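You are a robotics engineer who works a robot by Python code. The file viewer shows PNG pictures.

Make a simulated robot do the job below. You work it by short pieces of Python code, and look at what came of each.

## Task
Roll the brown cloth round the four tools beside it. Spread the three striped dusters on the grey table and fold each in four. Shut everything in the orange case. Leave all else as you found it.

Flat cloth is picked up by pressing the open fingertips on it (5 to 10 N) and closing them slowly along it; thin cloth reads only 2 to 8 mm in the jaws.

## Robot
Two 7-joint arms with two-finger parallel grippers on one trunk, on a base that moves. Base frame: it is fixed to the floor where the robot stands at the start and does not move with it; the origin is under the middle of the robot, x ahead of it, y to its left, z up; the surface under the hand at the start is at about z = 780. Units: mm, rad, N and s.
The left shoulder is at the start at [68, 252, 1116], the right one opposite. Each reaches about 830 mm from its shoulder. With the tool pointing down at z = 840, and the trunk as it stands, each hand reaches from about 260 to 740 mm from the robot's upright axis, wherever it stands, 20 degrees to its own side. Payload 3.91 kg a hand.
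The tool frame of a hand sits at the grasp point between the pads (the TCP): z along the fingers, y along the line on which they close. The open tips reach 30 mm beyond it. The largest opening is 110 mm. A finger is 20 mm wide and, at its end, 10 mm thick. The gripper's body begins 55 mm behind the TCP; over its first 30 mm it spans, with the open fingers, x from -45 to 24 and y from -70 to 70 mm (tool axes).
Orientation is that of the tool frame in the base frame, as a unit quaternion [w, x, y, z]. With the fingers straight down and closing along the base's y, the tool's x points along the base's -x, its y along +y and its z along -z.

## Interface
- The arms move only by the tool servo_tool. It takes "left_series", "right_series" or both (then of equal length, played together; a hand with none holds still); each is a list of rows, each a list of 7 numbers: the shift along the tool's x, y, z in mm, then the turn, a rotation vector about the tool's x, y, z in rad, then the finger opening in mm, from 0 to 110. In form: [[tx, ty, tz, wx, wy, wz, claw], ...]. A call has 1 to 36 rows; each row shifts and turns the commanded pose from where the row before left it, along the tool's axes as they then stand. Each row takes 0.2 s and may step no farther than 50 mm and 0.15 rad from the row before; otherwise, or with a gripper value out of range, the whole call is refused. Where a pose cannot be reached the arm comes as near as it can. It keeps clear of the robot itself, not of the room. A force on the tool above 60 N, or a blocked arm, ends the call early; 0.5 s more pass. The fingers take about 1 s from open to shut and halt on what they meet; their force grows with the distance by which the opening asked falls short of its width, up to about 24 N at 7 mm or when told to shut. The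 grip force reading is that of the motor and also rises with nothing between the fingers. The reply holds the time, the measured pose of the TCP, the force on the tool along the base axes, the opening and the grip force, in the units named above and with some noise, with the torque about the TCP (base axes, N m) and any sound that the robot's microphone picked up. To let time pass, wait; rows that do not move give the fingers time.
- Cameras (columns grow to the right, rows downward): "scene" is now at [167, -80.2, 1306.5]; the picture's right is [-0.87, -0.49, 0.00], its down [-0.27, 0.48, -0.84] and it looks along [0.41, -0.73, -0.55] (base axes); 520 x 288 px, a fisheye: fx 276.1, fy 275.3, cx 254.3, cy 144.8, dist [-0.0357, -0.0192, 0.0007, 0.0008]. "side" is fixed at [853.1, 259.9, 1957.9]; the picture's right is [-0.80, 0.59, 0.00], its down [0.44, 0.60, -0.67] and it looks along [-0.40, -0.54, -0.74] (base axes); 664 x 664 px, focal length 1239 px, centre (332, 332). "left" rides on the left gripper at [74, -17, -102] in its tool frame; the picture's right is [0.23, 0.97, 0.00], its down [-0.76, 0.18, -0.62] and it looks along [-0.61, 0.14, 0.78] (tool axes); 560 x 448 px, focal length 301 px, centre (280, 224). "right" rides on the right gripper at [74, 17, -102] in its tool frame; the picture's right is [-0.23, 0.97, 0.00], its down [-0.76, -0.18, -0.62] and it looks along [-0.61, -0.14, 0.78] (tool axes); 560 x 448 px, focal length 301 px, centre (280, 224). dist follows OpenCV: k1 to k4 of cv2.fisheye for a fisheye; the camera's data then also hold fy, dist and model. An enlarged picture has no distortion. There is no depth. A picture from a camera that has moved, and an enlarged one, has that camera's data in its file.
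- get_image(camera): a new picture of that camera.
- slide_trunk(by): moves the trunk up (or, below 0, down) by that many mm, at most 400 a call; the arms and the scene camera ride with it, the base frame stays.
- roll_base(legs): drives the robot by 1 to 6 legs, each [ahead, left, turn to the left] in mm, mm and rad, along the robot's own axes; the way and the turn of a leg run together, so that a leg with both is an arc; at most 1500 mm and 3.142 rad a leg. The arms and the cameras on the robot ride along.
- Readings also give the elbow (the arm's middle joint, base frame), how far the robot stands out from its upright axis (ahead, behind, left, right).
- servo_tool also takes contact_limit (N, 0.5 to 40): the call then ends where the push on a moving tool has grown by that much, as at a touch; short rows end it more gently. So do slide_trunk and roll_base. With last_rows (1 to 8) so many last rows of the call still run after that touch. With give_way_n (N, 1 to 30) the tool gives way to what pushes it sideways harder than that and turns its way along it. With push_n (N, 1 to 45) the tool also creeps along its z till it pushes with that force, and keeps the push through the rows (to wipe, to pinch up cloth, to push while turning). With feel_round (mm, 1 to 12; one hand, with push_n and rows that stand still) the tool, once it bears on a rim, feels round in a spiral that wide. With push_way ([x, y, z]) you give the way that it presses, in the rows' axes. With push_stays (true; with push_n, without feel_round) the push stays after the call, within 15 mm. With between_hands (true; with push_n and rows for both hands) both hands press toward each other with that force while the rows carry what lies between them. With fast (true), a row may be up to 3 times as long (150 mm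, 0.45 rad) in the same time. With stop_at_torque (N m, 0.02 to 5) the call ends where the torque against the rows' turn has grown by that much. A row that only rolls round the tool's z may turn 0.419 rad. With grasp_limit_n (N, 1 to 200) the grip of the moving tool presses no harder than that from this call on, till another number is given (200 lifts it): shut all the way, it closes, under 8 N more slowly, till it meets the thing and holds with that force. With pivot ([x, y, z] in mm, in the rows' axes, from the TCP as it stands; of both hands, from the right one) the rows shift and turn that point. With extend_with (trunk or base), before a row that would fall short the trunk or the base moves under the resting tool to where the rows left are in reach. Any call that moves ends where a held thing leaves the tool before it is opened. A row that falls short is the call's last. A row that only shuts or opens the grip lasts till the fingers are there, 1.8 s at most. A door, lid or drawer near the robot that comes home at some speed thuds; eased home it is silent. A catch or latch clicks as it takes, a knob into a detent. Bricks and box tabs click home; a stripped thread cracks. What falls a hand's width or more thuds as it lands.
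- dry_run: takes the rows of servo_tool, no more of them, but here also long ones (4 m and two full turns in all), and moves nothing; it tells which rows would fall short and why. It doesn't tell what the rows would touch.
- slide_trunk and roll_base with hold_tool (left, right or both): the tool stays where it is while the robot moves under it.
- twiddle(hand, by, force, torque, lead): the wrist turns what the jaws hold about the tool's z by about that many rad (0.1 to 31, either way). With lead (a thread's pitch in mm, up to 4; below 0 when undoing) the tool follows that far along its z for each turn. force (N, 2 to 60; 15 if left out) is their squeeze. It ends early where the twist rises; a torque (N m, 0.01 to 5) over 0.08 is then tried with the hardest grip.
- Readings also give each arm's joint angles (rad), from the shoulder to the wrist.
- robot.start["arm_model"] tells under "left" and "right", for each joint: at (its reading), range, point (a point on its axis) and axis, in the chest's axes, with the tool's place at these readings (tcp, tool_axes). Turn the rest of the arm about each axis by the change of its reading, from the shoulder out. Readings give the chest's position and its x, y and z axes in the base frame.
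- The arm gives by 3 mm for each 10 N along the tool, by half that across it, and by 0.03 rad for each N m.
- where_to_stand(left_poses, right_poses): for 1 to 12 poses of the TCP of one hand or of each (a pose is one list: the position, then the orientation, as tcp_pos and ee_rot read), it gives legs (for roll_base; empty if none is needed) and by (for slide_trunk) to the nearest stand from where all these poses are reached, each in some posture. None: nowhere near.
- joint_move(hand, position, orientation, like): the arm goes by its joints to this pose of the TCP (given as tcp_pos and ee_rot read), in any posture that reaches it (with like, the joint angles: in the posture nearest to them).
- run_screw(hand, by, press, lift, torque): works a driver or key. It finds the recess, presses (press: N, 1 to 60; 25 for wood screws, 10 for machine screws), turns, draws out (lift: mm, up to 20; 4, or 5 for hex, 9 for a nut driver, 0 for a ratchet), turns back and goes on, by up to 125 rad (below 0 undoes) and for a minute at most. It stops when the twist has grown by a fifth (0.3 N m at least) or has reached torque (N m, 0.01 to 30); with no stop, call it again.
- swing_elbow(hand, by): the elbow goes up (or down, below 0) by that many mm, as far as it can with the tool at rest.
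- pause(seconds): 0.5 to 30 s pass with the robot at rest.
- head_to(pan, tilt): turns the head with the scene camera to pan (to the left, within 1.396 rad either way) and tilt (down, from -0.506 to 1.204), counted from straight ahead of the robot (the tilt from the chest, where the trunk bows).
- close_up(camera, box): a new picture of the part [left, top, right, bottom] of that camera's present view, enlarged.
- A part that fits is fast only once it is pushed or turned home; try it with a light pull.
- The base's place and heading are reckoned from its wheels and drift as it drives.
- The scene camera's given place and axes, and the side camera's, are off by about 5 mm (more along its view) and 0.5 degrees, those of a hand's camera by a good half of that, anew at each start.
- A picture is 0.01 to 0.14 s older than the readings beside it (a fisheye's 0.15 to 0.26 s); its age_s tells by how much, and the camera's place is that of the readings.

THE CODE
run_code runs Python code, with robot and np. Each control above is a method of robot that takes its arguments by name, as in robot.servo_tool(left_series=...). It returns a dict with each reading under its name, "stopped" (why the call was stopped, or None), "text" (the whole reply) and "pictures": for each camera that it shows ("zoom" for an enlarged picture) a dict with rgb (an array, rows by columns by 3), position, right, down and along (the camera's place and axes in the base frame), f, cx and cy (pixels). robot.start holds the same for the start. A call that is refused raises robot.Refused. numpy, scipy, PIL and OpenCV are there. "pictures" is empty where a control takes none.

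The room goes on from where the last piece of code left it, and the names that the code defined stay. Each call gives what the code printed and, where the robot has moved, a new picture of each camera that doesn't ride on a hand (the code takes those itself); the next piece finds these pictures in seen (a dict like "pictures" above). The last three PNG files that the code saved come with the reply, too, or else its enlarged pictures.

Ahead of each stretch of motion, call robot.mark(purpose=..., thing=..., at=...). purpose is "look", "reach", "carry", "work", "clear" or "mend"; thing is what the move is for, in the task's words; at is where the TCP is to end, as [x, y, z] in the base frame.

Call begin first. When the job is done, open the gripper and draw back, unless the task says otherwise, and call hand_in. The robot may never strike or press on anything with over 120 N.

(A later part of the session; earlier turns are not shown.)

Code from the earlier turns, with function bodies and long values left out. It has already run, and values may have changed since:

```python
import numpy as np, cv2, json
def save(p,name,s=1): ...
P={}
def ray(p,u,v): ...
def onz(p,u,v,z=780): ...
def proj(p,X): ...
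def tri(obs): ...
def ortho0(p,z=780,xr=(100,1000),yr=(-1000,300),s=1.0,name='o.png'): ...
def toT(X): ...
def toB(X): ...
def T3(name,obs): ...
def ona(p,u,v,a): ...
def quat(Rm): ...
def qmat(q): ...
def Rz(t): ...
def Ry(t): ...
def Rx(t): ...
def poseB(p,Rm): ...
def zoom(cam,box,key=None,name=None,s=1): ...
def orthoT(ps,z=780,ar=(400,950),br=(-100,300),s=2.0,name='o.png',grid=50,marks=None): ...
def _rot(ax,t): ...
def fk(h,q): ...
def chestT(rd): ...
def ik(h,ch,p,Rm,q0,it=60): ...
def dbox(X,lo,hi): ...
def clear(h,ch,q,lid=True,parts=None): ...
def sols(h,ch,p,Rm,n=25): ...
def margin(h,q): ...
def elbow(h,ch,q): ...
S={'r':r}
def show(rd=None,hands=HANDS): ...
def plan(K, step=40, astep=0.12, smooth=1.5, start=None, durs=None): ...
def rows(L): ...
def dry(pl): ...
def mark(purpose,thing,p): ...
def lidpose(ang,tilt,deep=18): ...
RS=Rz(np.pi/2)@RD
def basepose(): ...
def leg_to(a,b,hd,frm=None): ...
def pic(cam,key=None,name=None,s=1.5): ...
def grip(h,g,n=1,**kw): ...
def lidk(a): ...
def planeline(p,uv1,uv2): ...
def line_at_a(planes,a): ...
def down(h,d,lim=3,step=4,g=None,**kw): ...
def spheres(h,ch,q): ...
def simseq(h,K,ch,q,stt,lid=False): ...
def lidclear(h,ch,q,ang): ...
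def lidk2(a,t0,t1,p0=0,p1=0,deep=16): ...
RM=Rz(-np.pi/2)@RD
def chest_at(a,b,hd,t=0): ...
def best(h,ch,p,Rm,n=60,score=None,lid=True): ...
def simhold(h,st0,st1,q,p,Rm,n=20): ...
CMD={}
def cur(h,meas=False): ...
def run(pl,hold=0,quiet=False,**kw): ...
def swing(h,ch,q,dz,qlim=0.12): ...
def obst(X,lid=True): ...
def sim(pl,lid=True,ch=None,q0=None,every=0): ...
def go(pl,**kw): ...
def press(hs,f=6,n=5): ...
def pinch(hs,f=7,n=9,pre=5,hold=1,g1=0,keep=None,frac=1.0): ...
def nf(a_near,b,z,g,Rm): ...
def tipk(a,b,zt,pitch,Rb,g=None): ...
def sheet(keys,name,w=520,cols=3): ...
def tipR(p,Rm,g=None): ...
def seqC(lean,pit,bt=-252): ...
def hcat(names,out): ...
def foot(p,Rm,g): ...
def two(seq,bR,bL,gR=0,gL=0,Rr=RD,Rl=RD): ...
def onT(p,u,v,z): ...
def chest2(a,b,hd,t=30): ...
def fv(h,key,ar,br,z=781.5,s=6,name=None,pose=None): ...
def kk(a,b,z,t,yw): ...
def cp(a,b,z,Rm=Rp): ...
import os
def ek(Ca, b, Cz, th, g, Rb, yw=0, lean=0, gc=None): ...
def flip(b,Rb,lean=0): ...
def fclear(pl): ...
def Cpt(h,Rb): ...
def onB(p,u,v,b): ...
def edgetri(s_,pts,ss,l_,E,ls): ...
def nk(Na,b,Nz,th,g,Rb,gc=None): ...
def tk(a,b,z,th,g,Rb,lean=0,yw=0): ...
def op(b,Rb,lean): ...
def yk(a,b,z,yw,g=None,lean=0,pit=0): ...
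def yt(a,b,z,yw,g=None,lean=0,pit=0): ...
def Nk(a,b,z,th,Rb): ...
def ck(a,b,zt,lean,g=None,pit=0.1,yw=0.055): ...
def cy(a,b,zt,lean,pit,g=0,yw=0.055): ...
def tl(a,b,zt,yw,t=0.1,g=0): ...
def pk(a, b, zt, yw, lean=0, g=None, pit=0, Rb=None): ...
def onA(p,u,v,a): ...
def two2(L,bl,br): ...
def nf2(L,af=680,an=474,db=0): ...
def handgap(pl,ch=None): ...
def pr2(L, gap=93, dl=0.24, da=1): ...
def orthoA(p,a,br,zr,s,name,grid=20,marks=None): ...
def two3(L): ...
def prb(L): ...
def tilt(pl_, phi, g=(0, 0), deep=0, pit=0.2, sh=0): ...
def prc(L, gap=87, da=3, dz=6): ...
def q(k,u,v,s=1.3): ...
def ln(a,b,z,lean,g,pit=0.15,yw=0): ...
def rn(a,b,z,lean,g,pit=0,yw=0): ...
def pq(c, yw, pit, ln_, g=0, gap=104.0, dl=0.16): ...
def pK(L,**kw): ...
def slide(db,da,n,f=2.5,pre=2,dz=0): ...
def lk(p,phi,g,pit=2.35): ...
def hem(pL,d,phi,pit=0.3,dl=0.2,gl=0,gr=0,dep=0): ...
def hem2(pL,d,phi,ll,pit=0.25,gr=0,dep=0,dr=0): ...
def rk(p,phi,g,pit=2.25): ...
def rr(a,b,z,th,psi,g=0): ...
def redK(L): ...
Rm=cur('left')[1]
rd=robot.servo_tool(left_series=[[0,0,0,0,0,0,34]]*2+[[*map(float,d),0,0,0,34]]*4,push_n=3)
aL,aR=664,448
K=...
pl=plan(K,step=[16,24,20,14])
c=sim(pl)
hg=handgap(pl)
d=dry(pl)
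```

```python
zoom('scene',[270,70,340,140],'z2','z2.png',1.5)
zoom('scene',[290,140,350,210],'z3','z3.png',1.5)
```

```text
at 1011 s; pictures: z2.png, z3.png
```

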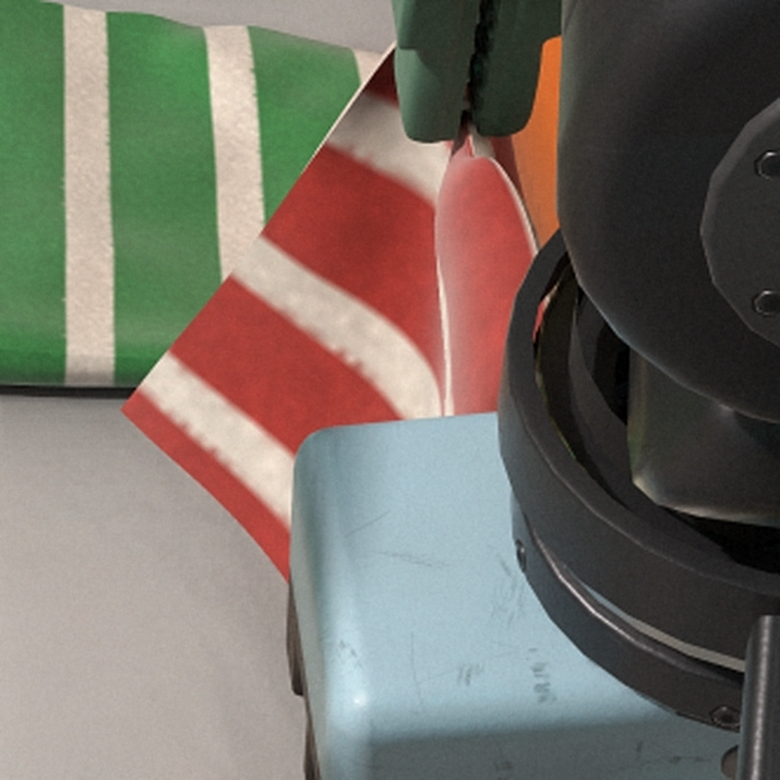

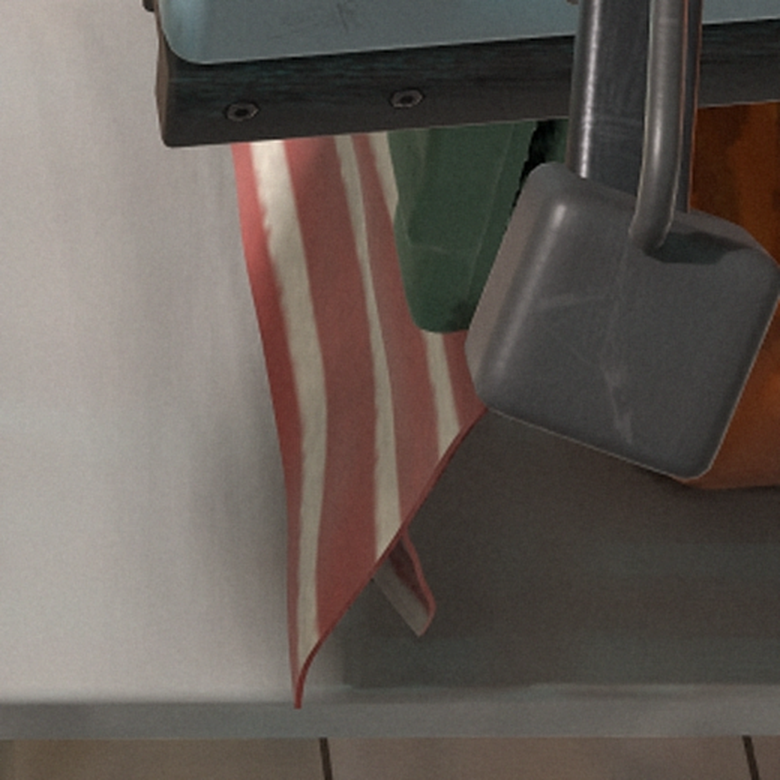

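```python
T3('far-left',[q('z2',122,409,1.5),q('pl',292,167,1.5)])
T3('near-left',[q('z3',298,708,1.5),q('pr',465,82,1.5)])
T3('near-right',[q('z3',421,635,1.5),q('pr',415,120,1.5)])
for z in (790,800,810): print(onT(P['pl'],399/1.5,132/1.5,z))
```

```text
far-left [666.2  41.8 815.4] [1.5 1.5]
near-left [410.2   5.3 829.3] [0.3 0.3]
near-right [418.  -15.5 840.6] [0.6 0.6]
[689.5  -9.9 790. ]
[690.5  -8.7 800. ]
[691.6  -7.6 810. ]
at 1011 s; pictures: none, as the robot has not moved
```

```python
aL,aR=665,448
K={'left':[ln(aL,-34,906,0.18,0,0.15),ln(aL,-30,890,0.3,0,0.15),ln(aL,2,877,0.4,0,0.15),ln(aL,46,866,0.5,0,0.15)],
   'right':[rn(aR,-32,902,0.15,0),rn(aR,-28,886,0.25,0),rn(aR,0,873,0.32,0),rn(aR,42,862,0.4,0)]}
pl=plan(K,step=[14,12,14,16])
print(len(pl['left']));c=sim(pl);hg=handgap(pl);d=dry(pl)
if c>10 and hg>10 and d:
    mark('work','red striped duster',pl['right'][-1][0])
    run(pl)
    pic('left','pl','pl.png');pic('right','pr','pr.png')
```

```text
12
 sim left worst (89, 'caseL', 'body', 5) arm (179, 'caseL', 'wrist', 4) ok True q [1.91, 0.41, -1.67, 1.42, 1.53, -0.89, -1.92]
 sim right worst (64, 'lid', 'elbow', 3) arm (64, 'lid', 'elbow', 3) ok True q [1.89, 0.07, -1.69, 1.76, 1.4, -1.86, 1.52]
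 hand gap (37, 0, 'fore', 'wrist')
dry 11 rows: every row is in reach
t 1014.0 stopped: None | base [ 61.7 137. ] -0.178 chest z 1156.7
  left p [660.3  60.3 892.1] z [0.15, -0.47, -0.87] x [0.99, 0.07, 0.13] F [ 0.2  0.3 -0.4] op 2.3 gf 23.9 el [ 495.6  421.5 1114.1] q [1.92, 0.41, -1.7, 1.42, 1.55, -0.88, -1.92]
  right p [448.3  54.1 889.5] z [-0.0, -0.38, -0.92] x [-1.0, 0.0, 0.0] F [-0.4 -0.4 -0.4] op 2.3 gf 23.5 el [ 406.  -167.8 1145.1] q [2.04, 0.05, -1.83, 1.75, 1.52, -1.7, 1.53]
   * left joints allow a turn about the tool's z of [1.047, -4.887]
   * right joints allow a turn about the tool's z of [1.396, -4.538]
   * stops so far 1
at 1014 s; pictures: scene, side, pl.png, pr.png
```

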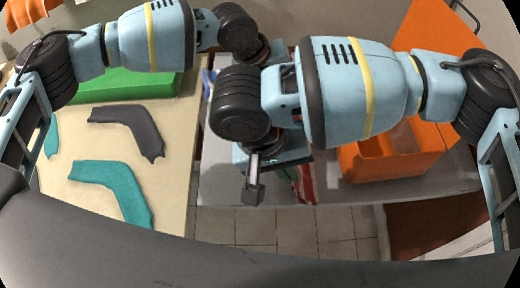

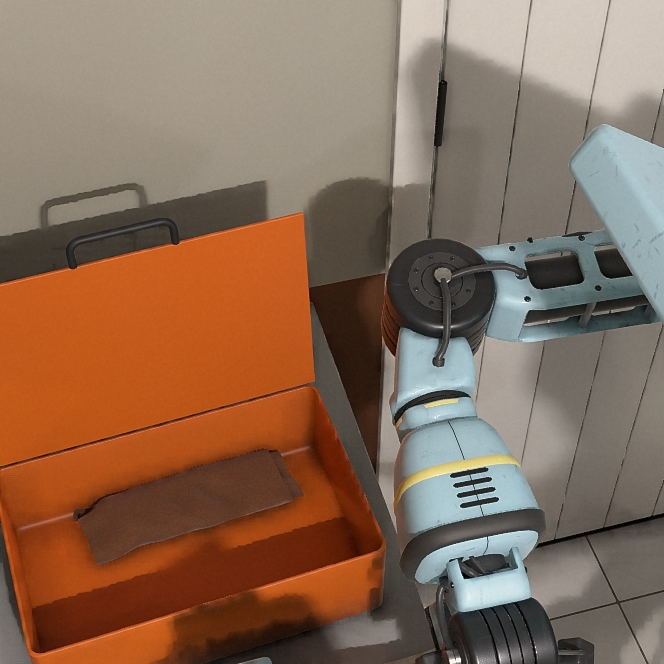

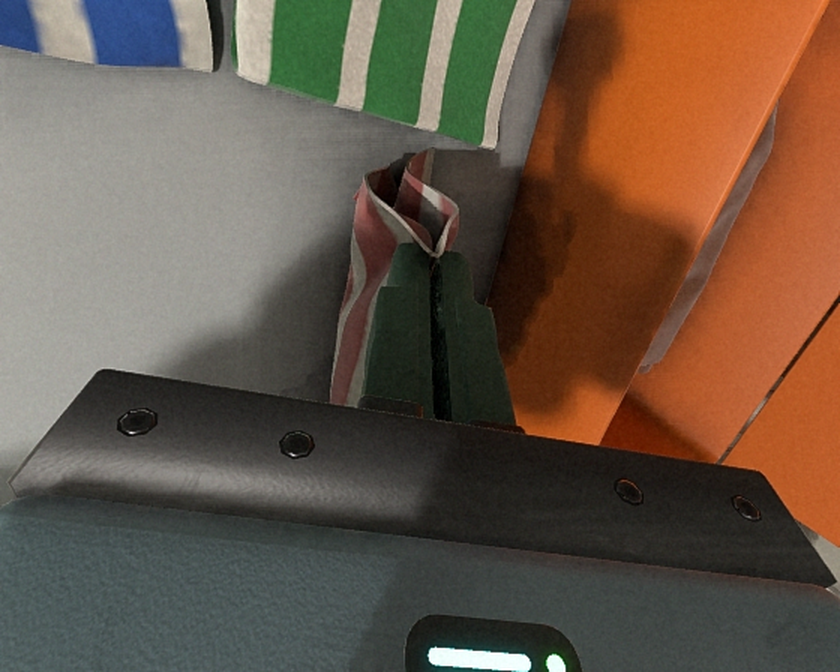

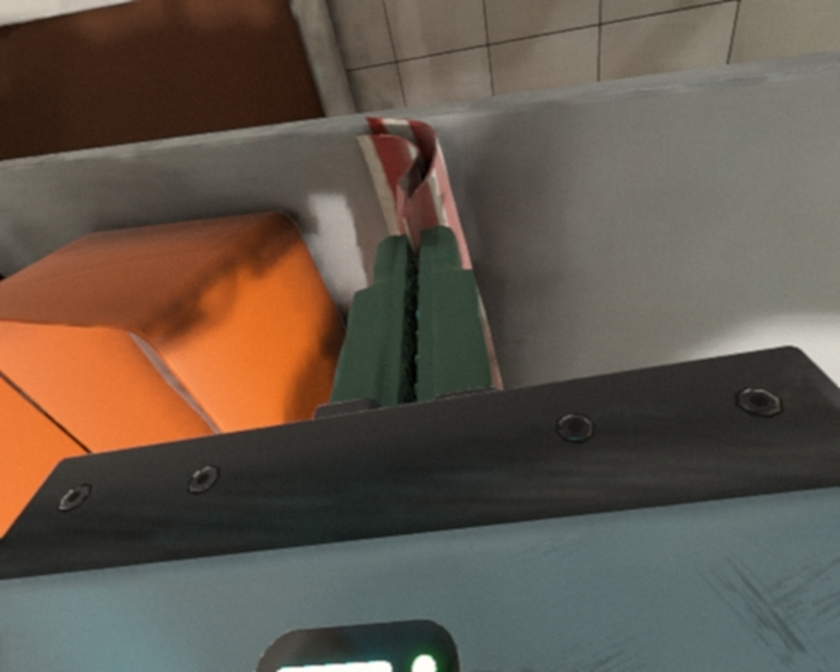

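```python
aL,aR=666,449
K={'left':[ln(aL,84,838,0.62,0,0.15),ln(aL,116,804,0.8,0,0.15),ln(aL,128,794,0.86,0,0.15)],
   'right':[rn(aR,78,834,0.45,0),rn(aR,109,803,0.49,0),rn(aR,119,795,0.49,0)]}
pl=plan(K,step=[18,16,10])
print(len(pl['left']));c=sim(pl);hg=handgap(pl);d=dry(pl);fclear(pl)
if c>5 and hg>10 and d:
    mark('work','red striped duster',pl['right'][-1][0])
    run(pl)
    pic('left','pl','pl.png');pic('right','pr','pr.png')
```

```text
11
 sim left worst (23, 'table', 'body', 10) arm (104, 'cream', 'wrist', 10) ok True q [1.56, 0.7, -1.51, 1.45, 1.85, -0.56, -2.5]
 sim right worst (63, 'table', 'body', 10) arm (123, 'lid', 'elbow', 0) ok True q [1.89, -0.27, -1.94, 1.38, 1.47, -1.71, 1.51]
 hand gap (52, 0, 'fore', 'wrist')
dry 10 rows: every row is in reach
 fingers vs table left (np.float64(5.3), 10, array([655., 133., 785.]))
 fingers vs table right (np.float64(10.3), 10, array([438., 128., 790.]))
t 1016.6 stopped: None | base [ 61.8 137.1] -0.178 chest z 1155.0
  left p [661.8 150.7 812.9] z [0.15, -0.75, -0.64] x [0.99, 0.11, 0.1] F [-0.   0.1 -1.7] op 2.3 gf 24.2 el [ 442.5  519.1 1026. ] q [1.56, 0.7, -1.5, 1.45, 1.86, -0.56, -2.51]
  right p [449.8 132.4 821.3] z [0.0, -0.47, -0.88] x [-1.0, -0.0, 0.0] F [ 0.9 -0.2 -0.3] op 2.3 gf 23.6 el [ 401.   -62.4 1097.1] q [1.9, -0.27, -1.94, 1.39, 1.48, -1.7, 1.51]
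   * left joints allow a turn about the tool's z of [0.524, -6.109]
   * right joints allow a turn about the tool's z of [1.571, -2.618]
   * stops so far 1
at 1017 s; pictures: scene, side, pl.png, pr.png
```

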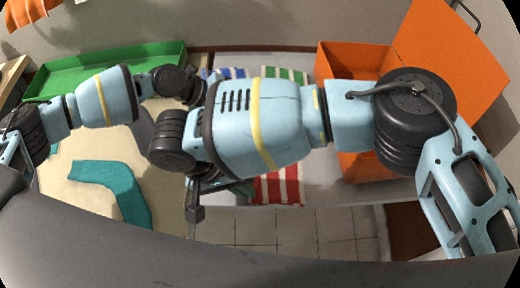

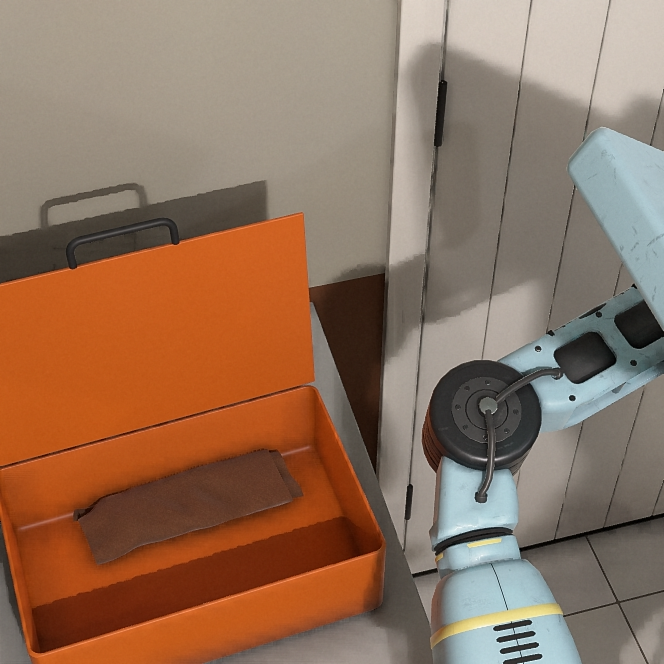

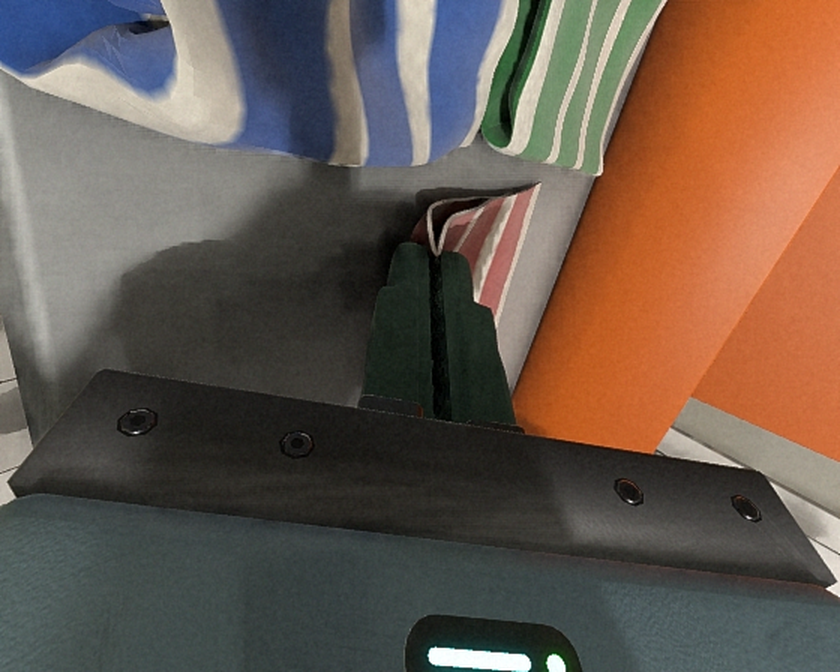

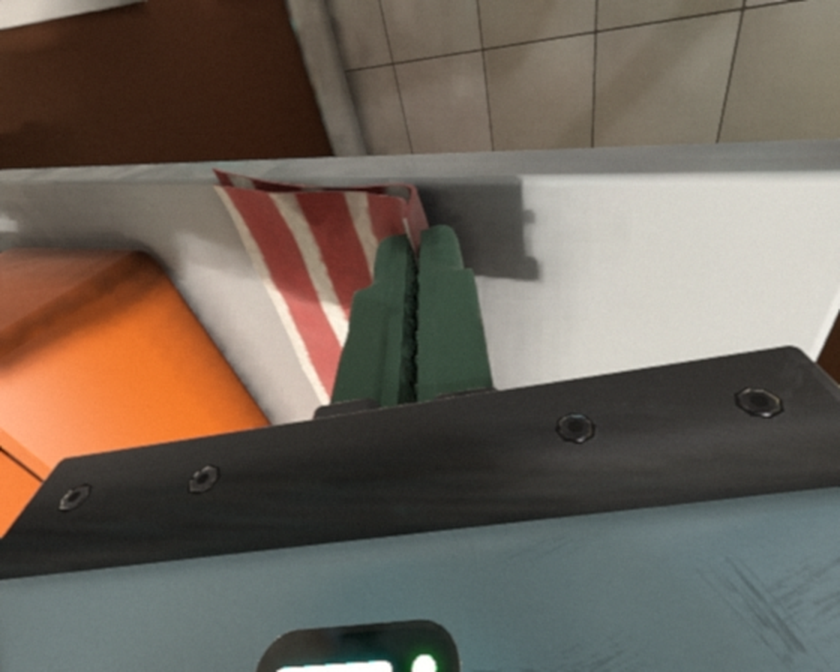

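```python
K={'left':[ln(aL,128,799,0.86,13,0.15),ln(aL,145,802,0.86,13,0.15),ln(aL,155,810,0.75,16,0.15),ln(aL-4,159,828,0.55,24,0.15),pk(632,165,838,-0.8,0.25,40,0.1,Rb=RM),pk(558,120,812,0,0.3,44,Rb=RM)],
   'right':[rn(aR,119,797,0.49,14),rn(aR,135,798,0.42,14),rn(aR,147,804,0.32,16),rn(aR+4,146,828,0.22,24),pk(520,55,838,-0.8,0.03,36,Rb=RS),pk(558,24,807,0,0.06,40,Rb=RS)]}
pl=plan(K,step=[10,10,12,16,35,30],durs=[3,0,0,0,0,0],astep=0.13)
print(len(pl['left']));c=sim(pl);hg=handgap(pl);d=dry(pl);fclear(pl)
if c>5 and hg>5 and d:
    mark('reach','red striped duster',pl['right'][-1][0])
    run(pl)
    pic('left','pl');pic('right','pr')
    fv('left','pl',(410,710),(-40,180),s=3,name='a.png');fv('right','pr',(410,710),(-40,180),s=3,name='b.png');hcat(['a.png','b.png'],'ab.png');os.remove('a.png');os.remove('b.png')
    zoom('scene',[215,90,335,220],'z1');orthoT(P['z1'],782,(400,720),(-60,200),3,'o.png',20)
```

```text
23
 sim left worst (22, 'table', 'body', 0) arm (103, 'cream', 'wrist', 0) ok True q [1.95, 0.56, -1.86, 1.77, 1.5, -0.97, -0.17]
 sim right worst (38, 'caseL', 'cam', 22) arm (85, 'lid', 'elbow', 16) ok True q [1.93, 0.18, -1.81, 1.44, 1.49, -1.36, -0.47]
 hand gap (15, 22, 'body', 'body')
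dry 22 rows: every row is in reach
 fingers vs table left (np.float64(5.0), 0, array([655., 133., 785.]))
 fingers vs table right (np.float64(9.3), 3, array([438., 132., 789.]))
t 1021.6 stopped: None | base [ 61.8 137.1] -0.178 chest z 1155.0
  left p [558.2 128.6 841.5] z [-0.0, -0.29, -0.96] x [-0.0, 0.96, -0.29] F [ 0.2  0.4 -0.4] op 42.8 gf 0.1 el [ 485.6  470.3 1115. ] q [1.95, 0.56, -1.84, 1.77, 1.5, -0.99, -0.17]
  right p [557.2  26.9 837.5] z [-0.0, -0.06, -1.0] x [0.0, -1.0, 0.06] F [-0.6 -0.1 -0.3] op 39.1 gf 0.1 el [ 394.9 -211.7 1108.1] q [1.93, 0.18, -1.81, 1.44, 1.48, -1.36, -0.47]
   * left joints allow a turn about the tool's z of [2.793, -2.443]
   * right joints allow a turn about the tool's z of [3.491, -2.443]
   * stops so far 1
at 1022 s; pictures: scene, side, ab.png, o.png
```

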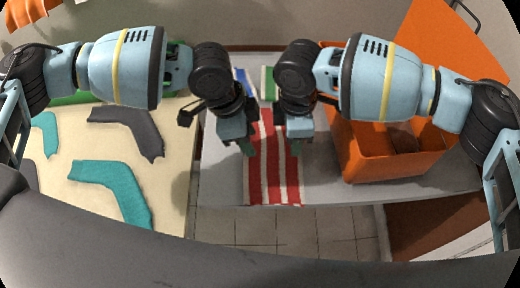

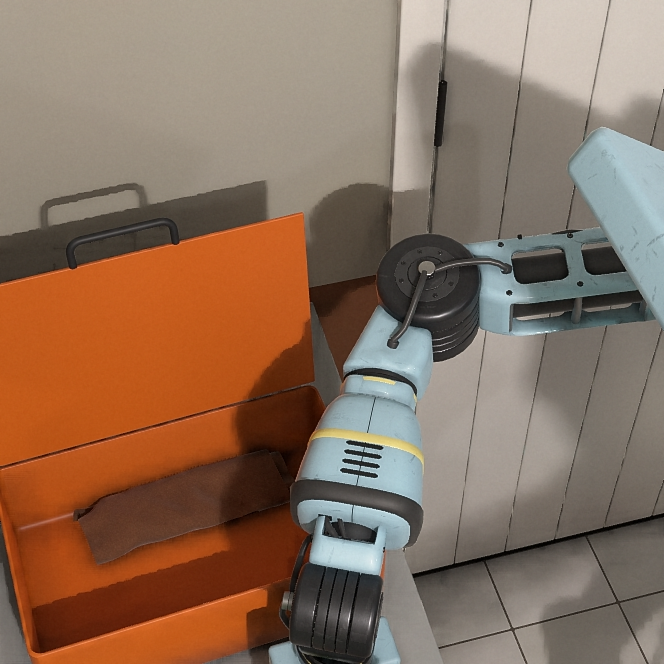

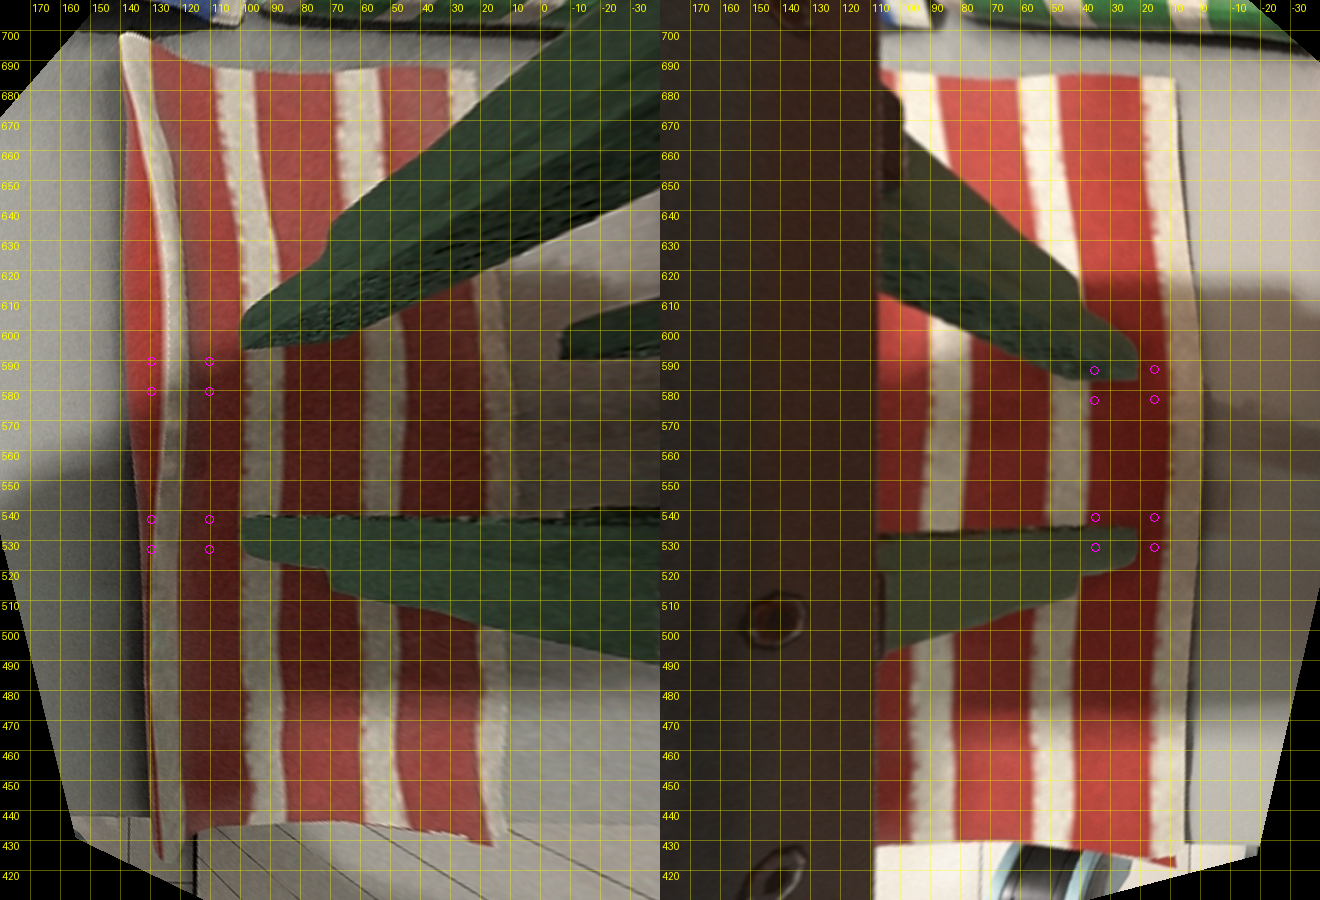

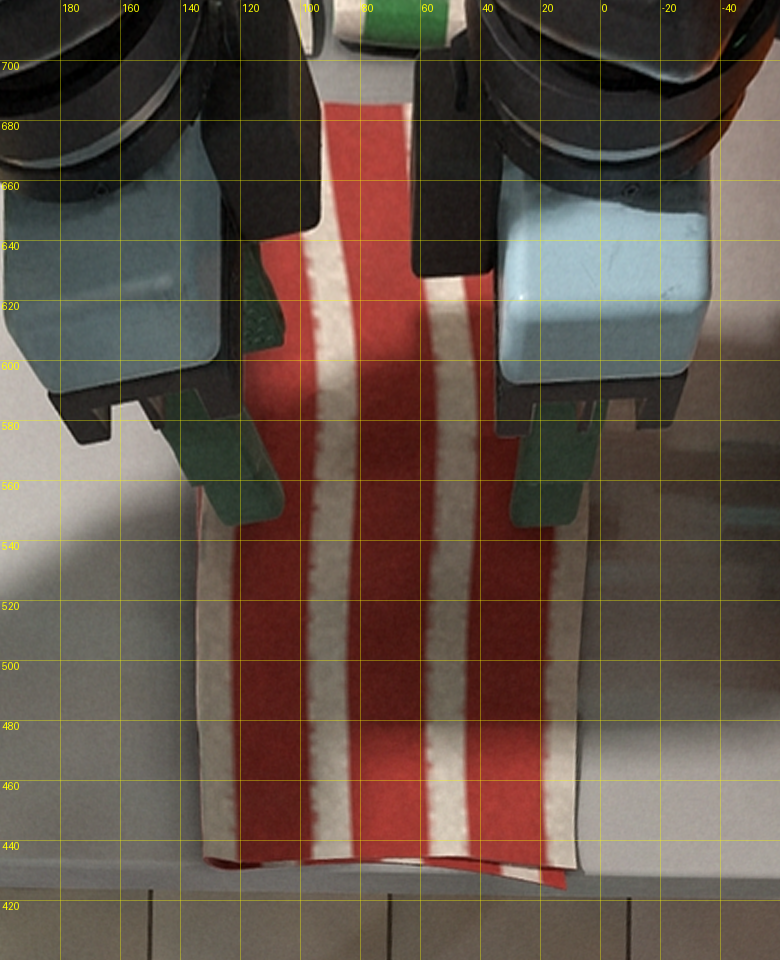

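```python
K={'left':[pk(559,125,798,0,0.2,48,Rb=RM),pk(559,125,785,0,0.16,48,Rb=RM)],
   'right':[pk(558,21,796,0,0.03,47,Rb=RS),pk(558,20,783.5,0,0.02,47,Rb=RS)]}
pl=plan(K,step=[9,7])
print(len(pl['left']));c=sim(pl);hg=handgap(pl);d=dry(pl);fclear(pl)
if c>5 and hg>1 and d:
    mark('reach','red striped duster',pl['right'][-1][0])
    run(pl,quiet=True)
    mark('work','red striped duster',pl['right'][-1][0])
    pinch(['left','right'],f=7,n=9,pre=2,hold=3)
    pic('left','pl','pl.png');pic('right','pr','pr.png')
    zoom('scene',[215,90,335,220],'z1','z1.png',1.5)
```

```text
6
 sim left worst (86, 'table', 'body', 5) arm (170, 'table', 'wrist', 5) ok True q [1.94, 0.47, -1.9, 1.69, 1.47, -1.06, -0.14]
 sim right worst (11, 'caseL', 'cam', 5) arm (68, 'caseL', 'fore', 5) ok True q [1.88, 0.21, -1.81, 1.43, 1.46, -1.3, -0.5]
 hand gap (10, 5, 'body', 'body')
dry 5 rows: every row is in reach
 fingers vs table left (np.float64(3.2), 5, array([535., 136., 783.]))
 fingers vs table right (np.float64(3.3), 5, array([524.,  31., 783.]))
t 1032.6 stopped: None | base [ 61.8 137.1] -0.178 chest z 1155.0
  left p [559.4 127.7 810.7] z [0.0, -0.17, -0.99] x [-0.0, 0.99, -0.17] F [ 0.7 -0.7  7. ] op 7.8 gf 11.9 el [ 491.7  440.3 1105. ] q [1.92, 0.46, -1.88, 1.68, 1.46, -1.06, -0.14]
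  right p [558.   20.9 810.9] z [0.01, -0.02, -1.0] x [-0.01, -1.0, 0.02] F [0.9 0.8 6.9] op 3.7 gf 23.3 el [ 390.3 -219.6 1089.1] q [1.87, 0.21, -1.8, 1.43, 1.44, -1.3, -0.49]
   * left_mean force [-0.03, -0.21, 6.77]
   * right_mean force [0.38, 0.34, 6.73]
   * left joints allow a turn about the tool's z of [2.793, -2.443]
   * right joints allow a turn about the tool's z of [3.491, -2.443]
   * stops so far 1
at 1033 s; pictures: scene, side, pl.png, pr.png, z1.png
```

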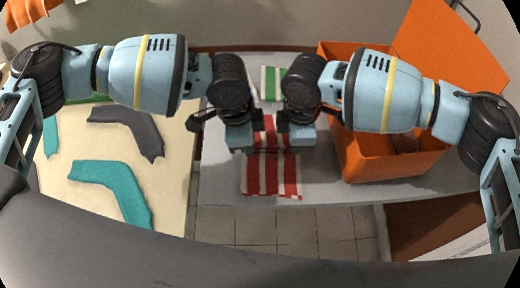

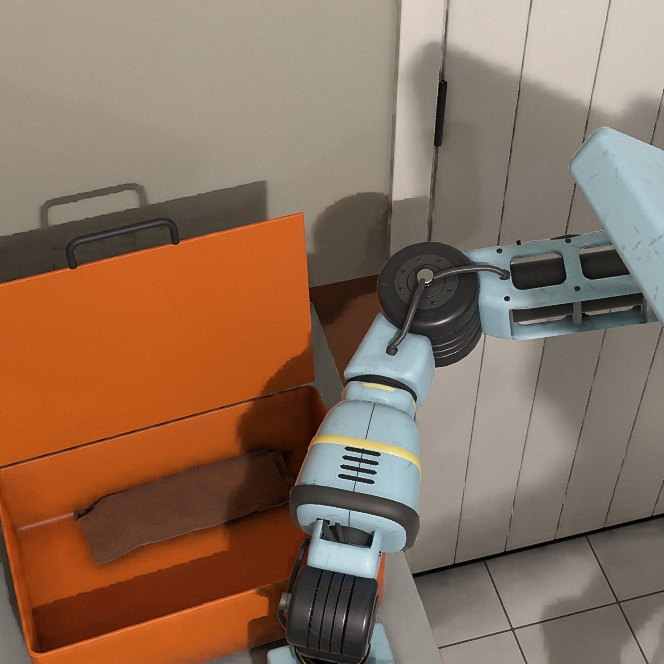

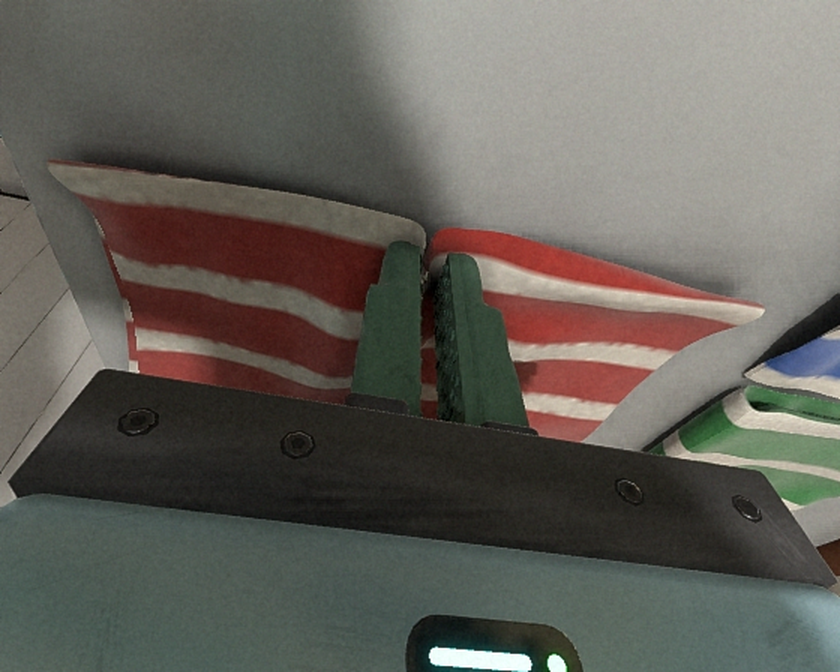

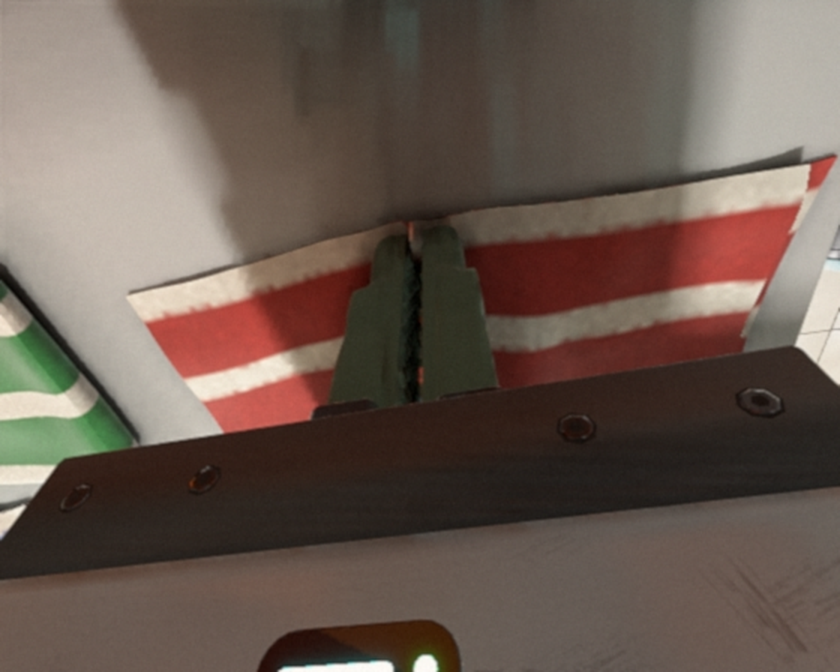

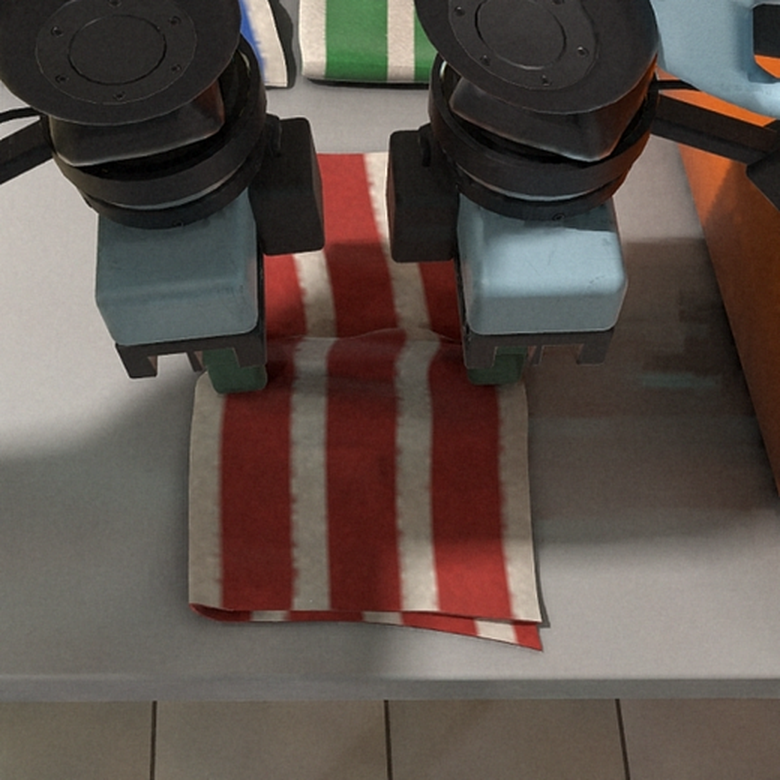

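```python
rd=robot.get_image(camera='left');print([k for k in rd if 'left' in k]);print(rd['text'][:600])
zoom('left',[230,120,350,240],'z2','z2.png',1.2)
```

```text
[]
taken
at 1033 s; pictures: z2.png
```

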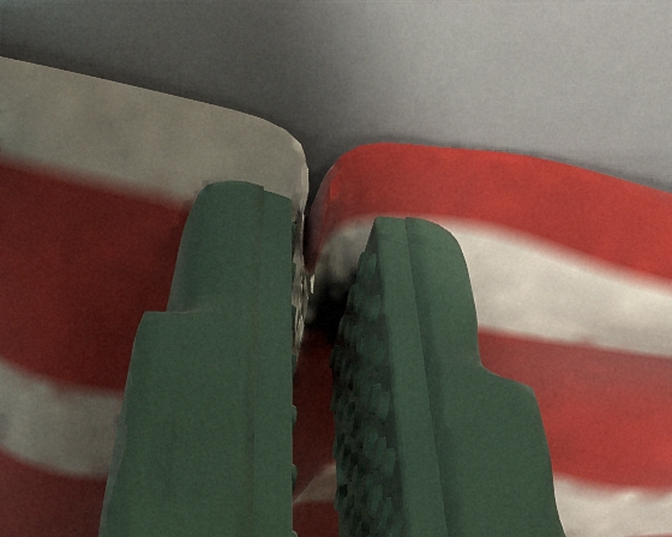

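```python
rd=robot.servo_tool(left_series=[[0,0,0,0,0,0,0]]*2,grasp_limit_n=200);S['r']=rd;show(rd,['left','right'])
```

```text
t 1033.1 stopped: None | base [ 61.8 137.1] -0.178 chest z 1155.0
  left p [559.4 127.7 810.7] z [0.0, -0.17, -0.99] x [-0.0, 0.99, -0.17] F [ 0.4 -0.4  6.8] op 7.8 gf 11.8 el [ 491.7  440.3 1105. ] q [1.92, 0.46, -1.88, 1.68, 1.46, -1.06, -0.14]
  right p [558.   20.9 810.9] z [0.01, -0.02, -1.0] x [-0.01, -1.0, 0.02] F [1.  0.8 6.8] op 3.7 gf 23.8 el [ 390.3 -219.6 1089.1] q [1.87, 0.21, -1.8, 1.43, 1.44, -1.3, -0.49]
   * left_mean force [0.19, -0.61, 7.01]
   * right_mean force [1.08, 0.41, 6.84]
   * left joints allow a turn about the tool's z of [2.793, -2.443]
   * stops so far 1
at 1033 s; pictures: scene, side
```

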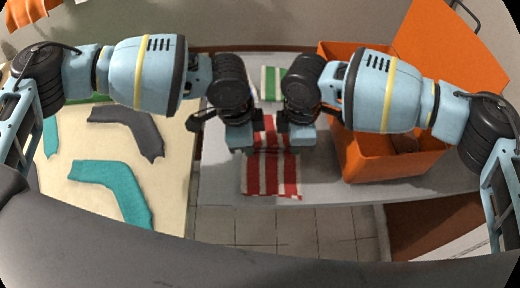

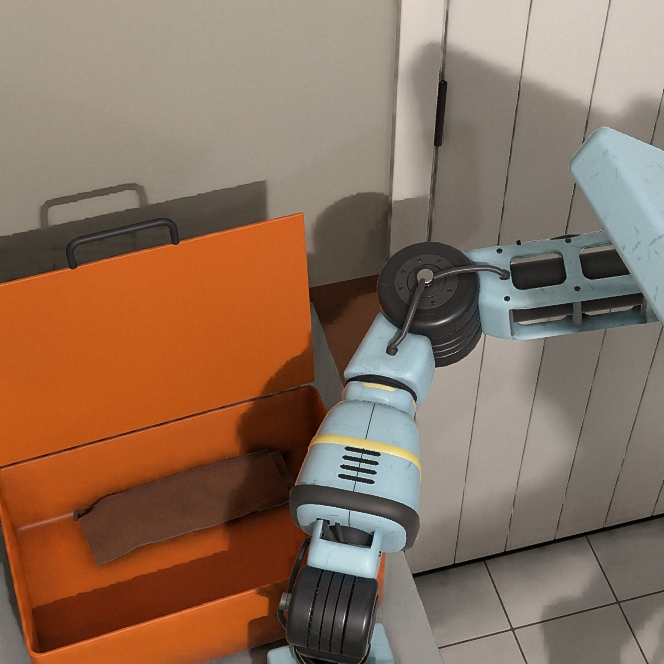

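```python
rd=robot.servo_tool(left_series=[[0,0,0,0,0,0,12.5],[0,0,0,0,0,0,0],[0,0,0,0,0,0,0]]);S['r']=rd;show(rd,['left','right'])
zoom('left',[230,120,350,240],'z2','z2.png',1.2)
```

```text
t 1040.3 stopped: None | base [ 61.8 137.1] -0.178 chest z 1155.0
  left p [559.3 127.3 812.7] z [0.01, -0.17, -0.99] x [0.0, 0.99, -0.17] F [ 0.2 -0.7  1.4] op 3.7 gf 7.1 el [ 491.4  441.1 1106. ] q [1.92, 0.47, -1.88, 1.69, 1.45, -1.06, -0.13]
  right p [558.1  20.9 810.8] z [0.01, -0.02, -1.0] x [-0.01, -1.0, 0.02] F [0.4 0.5 7.2] op 3.7 gf 23.8 el [ 390.3 -219.6 1089.1] q [1.87, 0.21, -1.8, 1.43, 1.44, -1.3, -0.49]
   * left_mean force [-0.14, -0.44, 1.12]
   * right_mean force [0.57, 0.33, 7.18]
   * left joints allow a turn about the tool's z of [2.793, -2.443]
   * stops so far 1
at 1040 s; pictures: scene, side, z2.png
```

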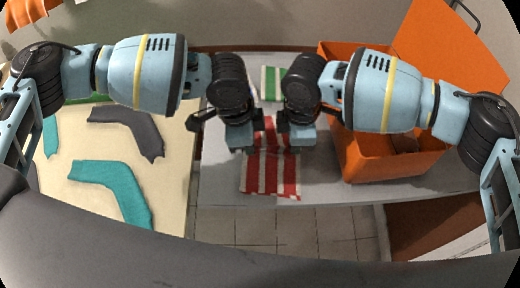

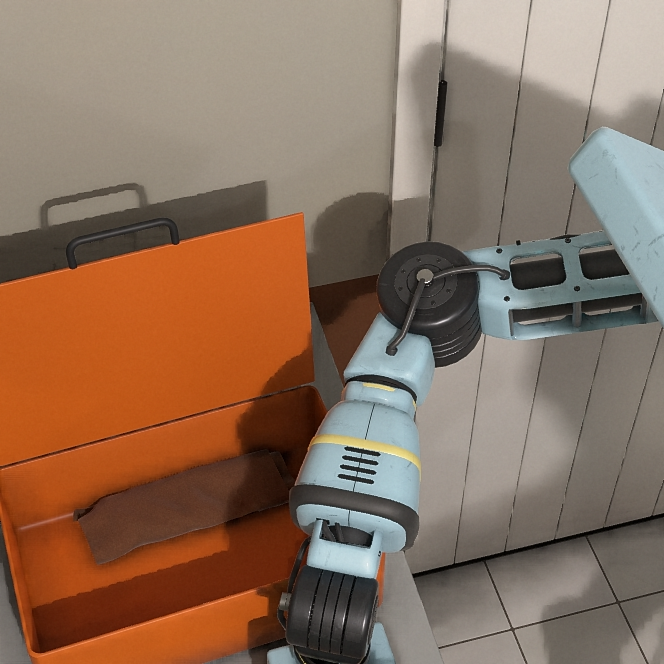

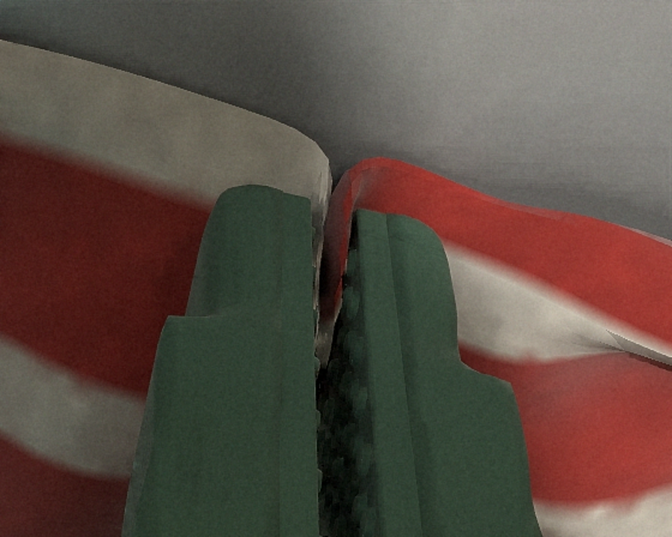

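```python
K=pK([((560,72,812),0,0,0.02),((580,84,870),0,0,0.02),((630,98,915),0,0,0.02),((664,100,905),0,0.05,0.02)],gap=101.5)
pl=plan(K,step=[14,22,24,16])
print(len(pl['left']));c=sim(pl);hg=handgap(pl);d=dry(pl)
if c>5 and hg>1 and d:
    mark('work','red striped duster',pl['right'][-1][0])
    run(pl)
    pic('left','pl','pl.png');pic('right','pr','pr.png')
    zoom('scene',[205,50,305,150],'z1','z1.png',1.5)
```

```text
13
 sim left worst (83, 'table', 'body', 0) arm (168, 'table', 'wrist', 0) ok True q [2.09, 0.49, -1.75, 1.43, 1.69, -1.25, -0.48]
 sim right worst (7, 'caseL', 'cam', 0) arm (63, 'caseL', 'fore', 0) ok True q [2.03, -0.05, -1.68, 0.9, 1.6, -1.47, -0.81]
 hand gap (9, 12, 'body', 'body')
dry 12 rows: every row is in reach
t 1043.2 stopped: None | base [ 61.8 137.1] -0.178 chest z 1154.8
  left p [664.5 155.9 927.2] z [0.04, -0.18, -0.98] x [0.01, 0.98, -0.18] F [-0.2  0.3 -0.6] op 3.5 gf 7.7 el [ 492.   447.9 1155.1] q [2.07, 0.49, -1.74, 1.42, 1.68, -1.25, -0.48]
  right p [661.9  49.8 932.3] z [0.05, -0.02, -1.0] x [0.01, -1.0, 0.02] F [-0.5 -0.1 -0.5] op 3.7 gf 24.4 el [ 409.8 -135.2 1141.1] q [2.01, -0.05, -1.65, 0.89, 1.57, -1.49, -0.82]
   * left joints allow a turn about the tool's z of [2.443, -2.443]
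   * right joints allow a turn about the tool's z of [3.84, -2.094]
   * stops so far 1
at 1044 s; pictures: scene, side, pl.png, pr.png, z1.png
```

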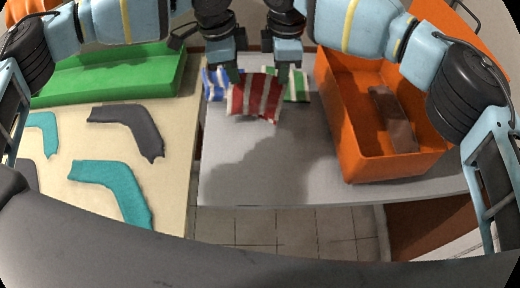

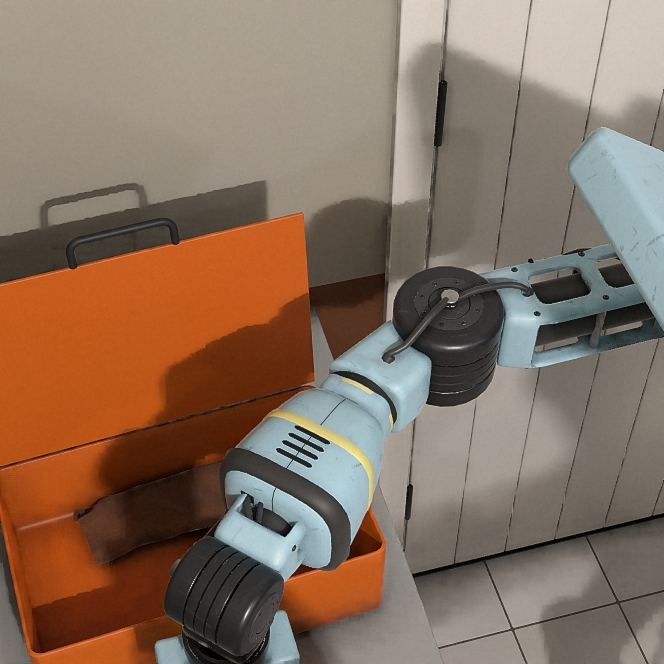

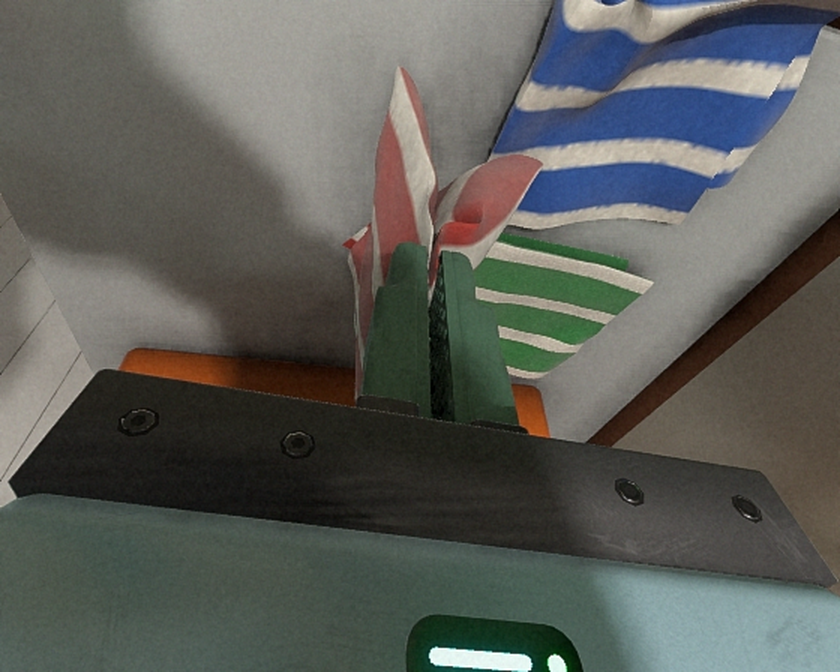

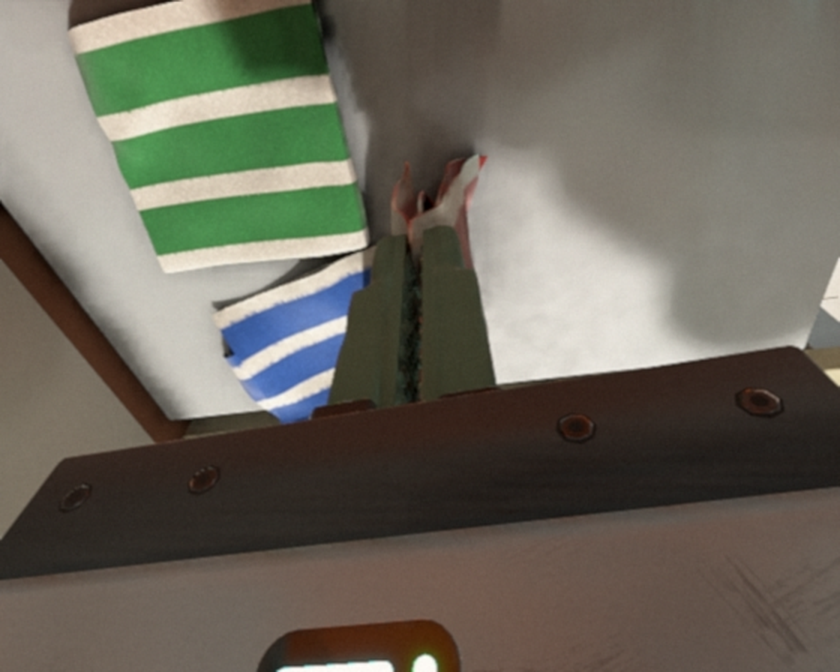

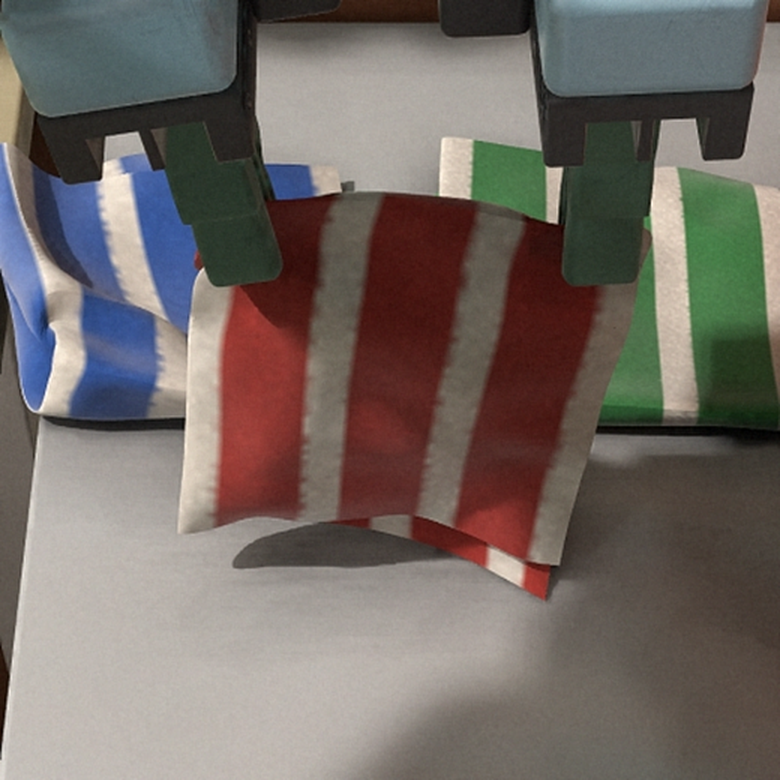

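```python
K=pK([((654,100,889),0,0.1,0.02),((622,100,876),0,0.25,0.02),((580,100,856),0,0.45,0.02)],gap=101.5)
pl=plan(K,step=[10,14,16])
print(len(pl['left']));c=sim(pl);hg=handgap(pl);d=dry(pl)
if c>5 and hg>1 and d:
    mark('work','red striped duster',pl['right'][-1][0])
    run(pl)
    pic('left','pl','pl.png');pic('right','pr','pr.png')
    zoom('scene',[205,70,305,170],'z1','z1.png',1.5)
```

```text
11
 sim left worst (124, 'table', 'body', 10) arm (209, 'wallB', 'wrist', 0) ok True q [2.06, 0.6, -1.92, 2.06, 0.94, -1.16, 0.22]
 sim right worst (71, 'caseL', 'cam', 10) arm (77, 'lid', 'elbow', 10) ok True q [2.01, 0.24, -1.83, 1.77, 1.04, -1.27, -0.08]
 hand gap (8, 0, 'body', 'body')
dry 10 rows: every row is in reach
t 1046.4 stopped: None | base [ 61.8 137.1] -0.178 chest z 1154.4
  left p [569.  156.8 882.5] z [0.43, -0.17, -0.89] x [0.08, 0.98, -0.16] F [0.6 0.7 0. ] op 3.5 gf 7.3 el [ 483.  483. 1147.] q [2.06, 0.6, -1.92, 2.06, 0.94, -1.16, 0.22]
  right p [565.2  50.  882.8] z [0.44, -0.02, -0.9] x [-0.01, -1.0, 0.02] F [-0.7  0.3 -0.2] op 3.7 gf 24.5 el [ 392.6 -227.7 1141.9] q [2.04, 0.23, -1.86, 1.77, 1.06, -1.24, -0.05]
   * left joints allow a turn about the tool's z of [2.967, -2.443]
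   * right joints allow a turn about the tool's z of [4.189, -3.142]
   * stops so far 1
at 1046 s; pictures: scene, side, pl.png, pr.png, z1.png
```

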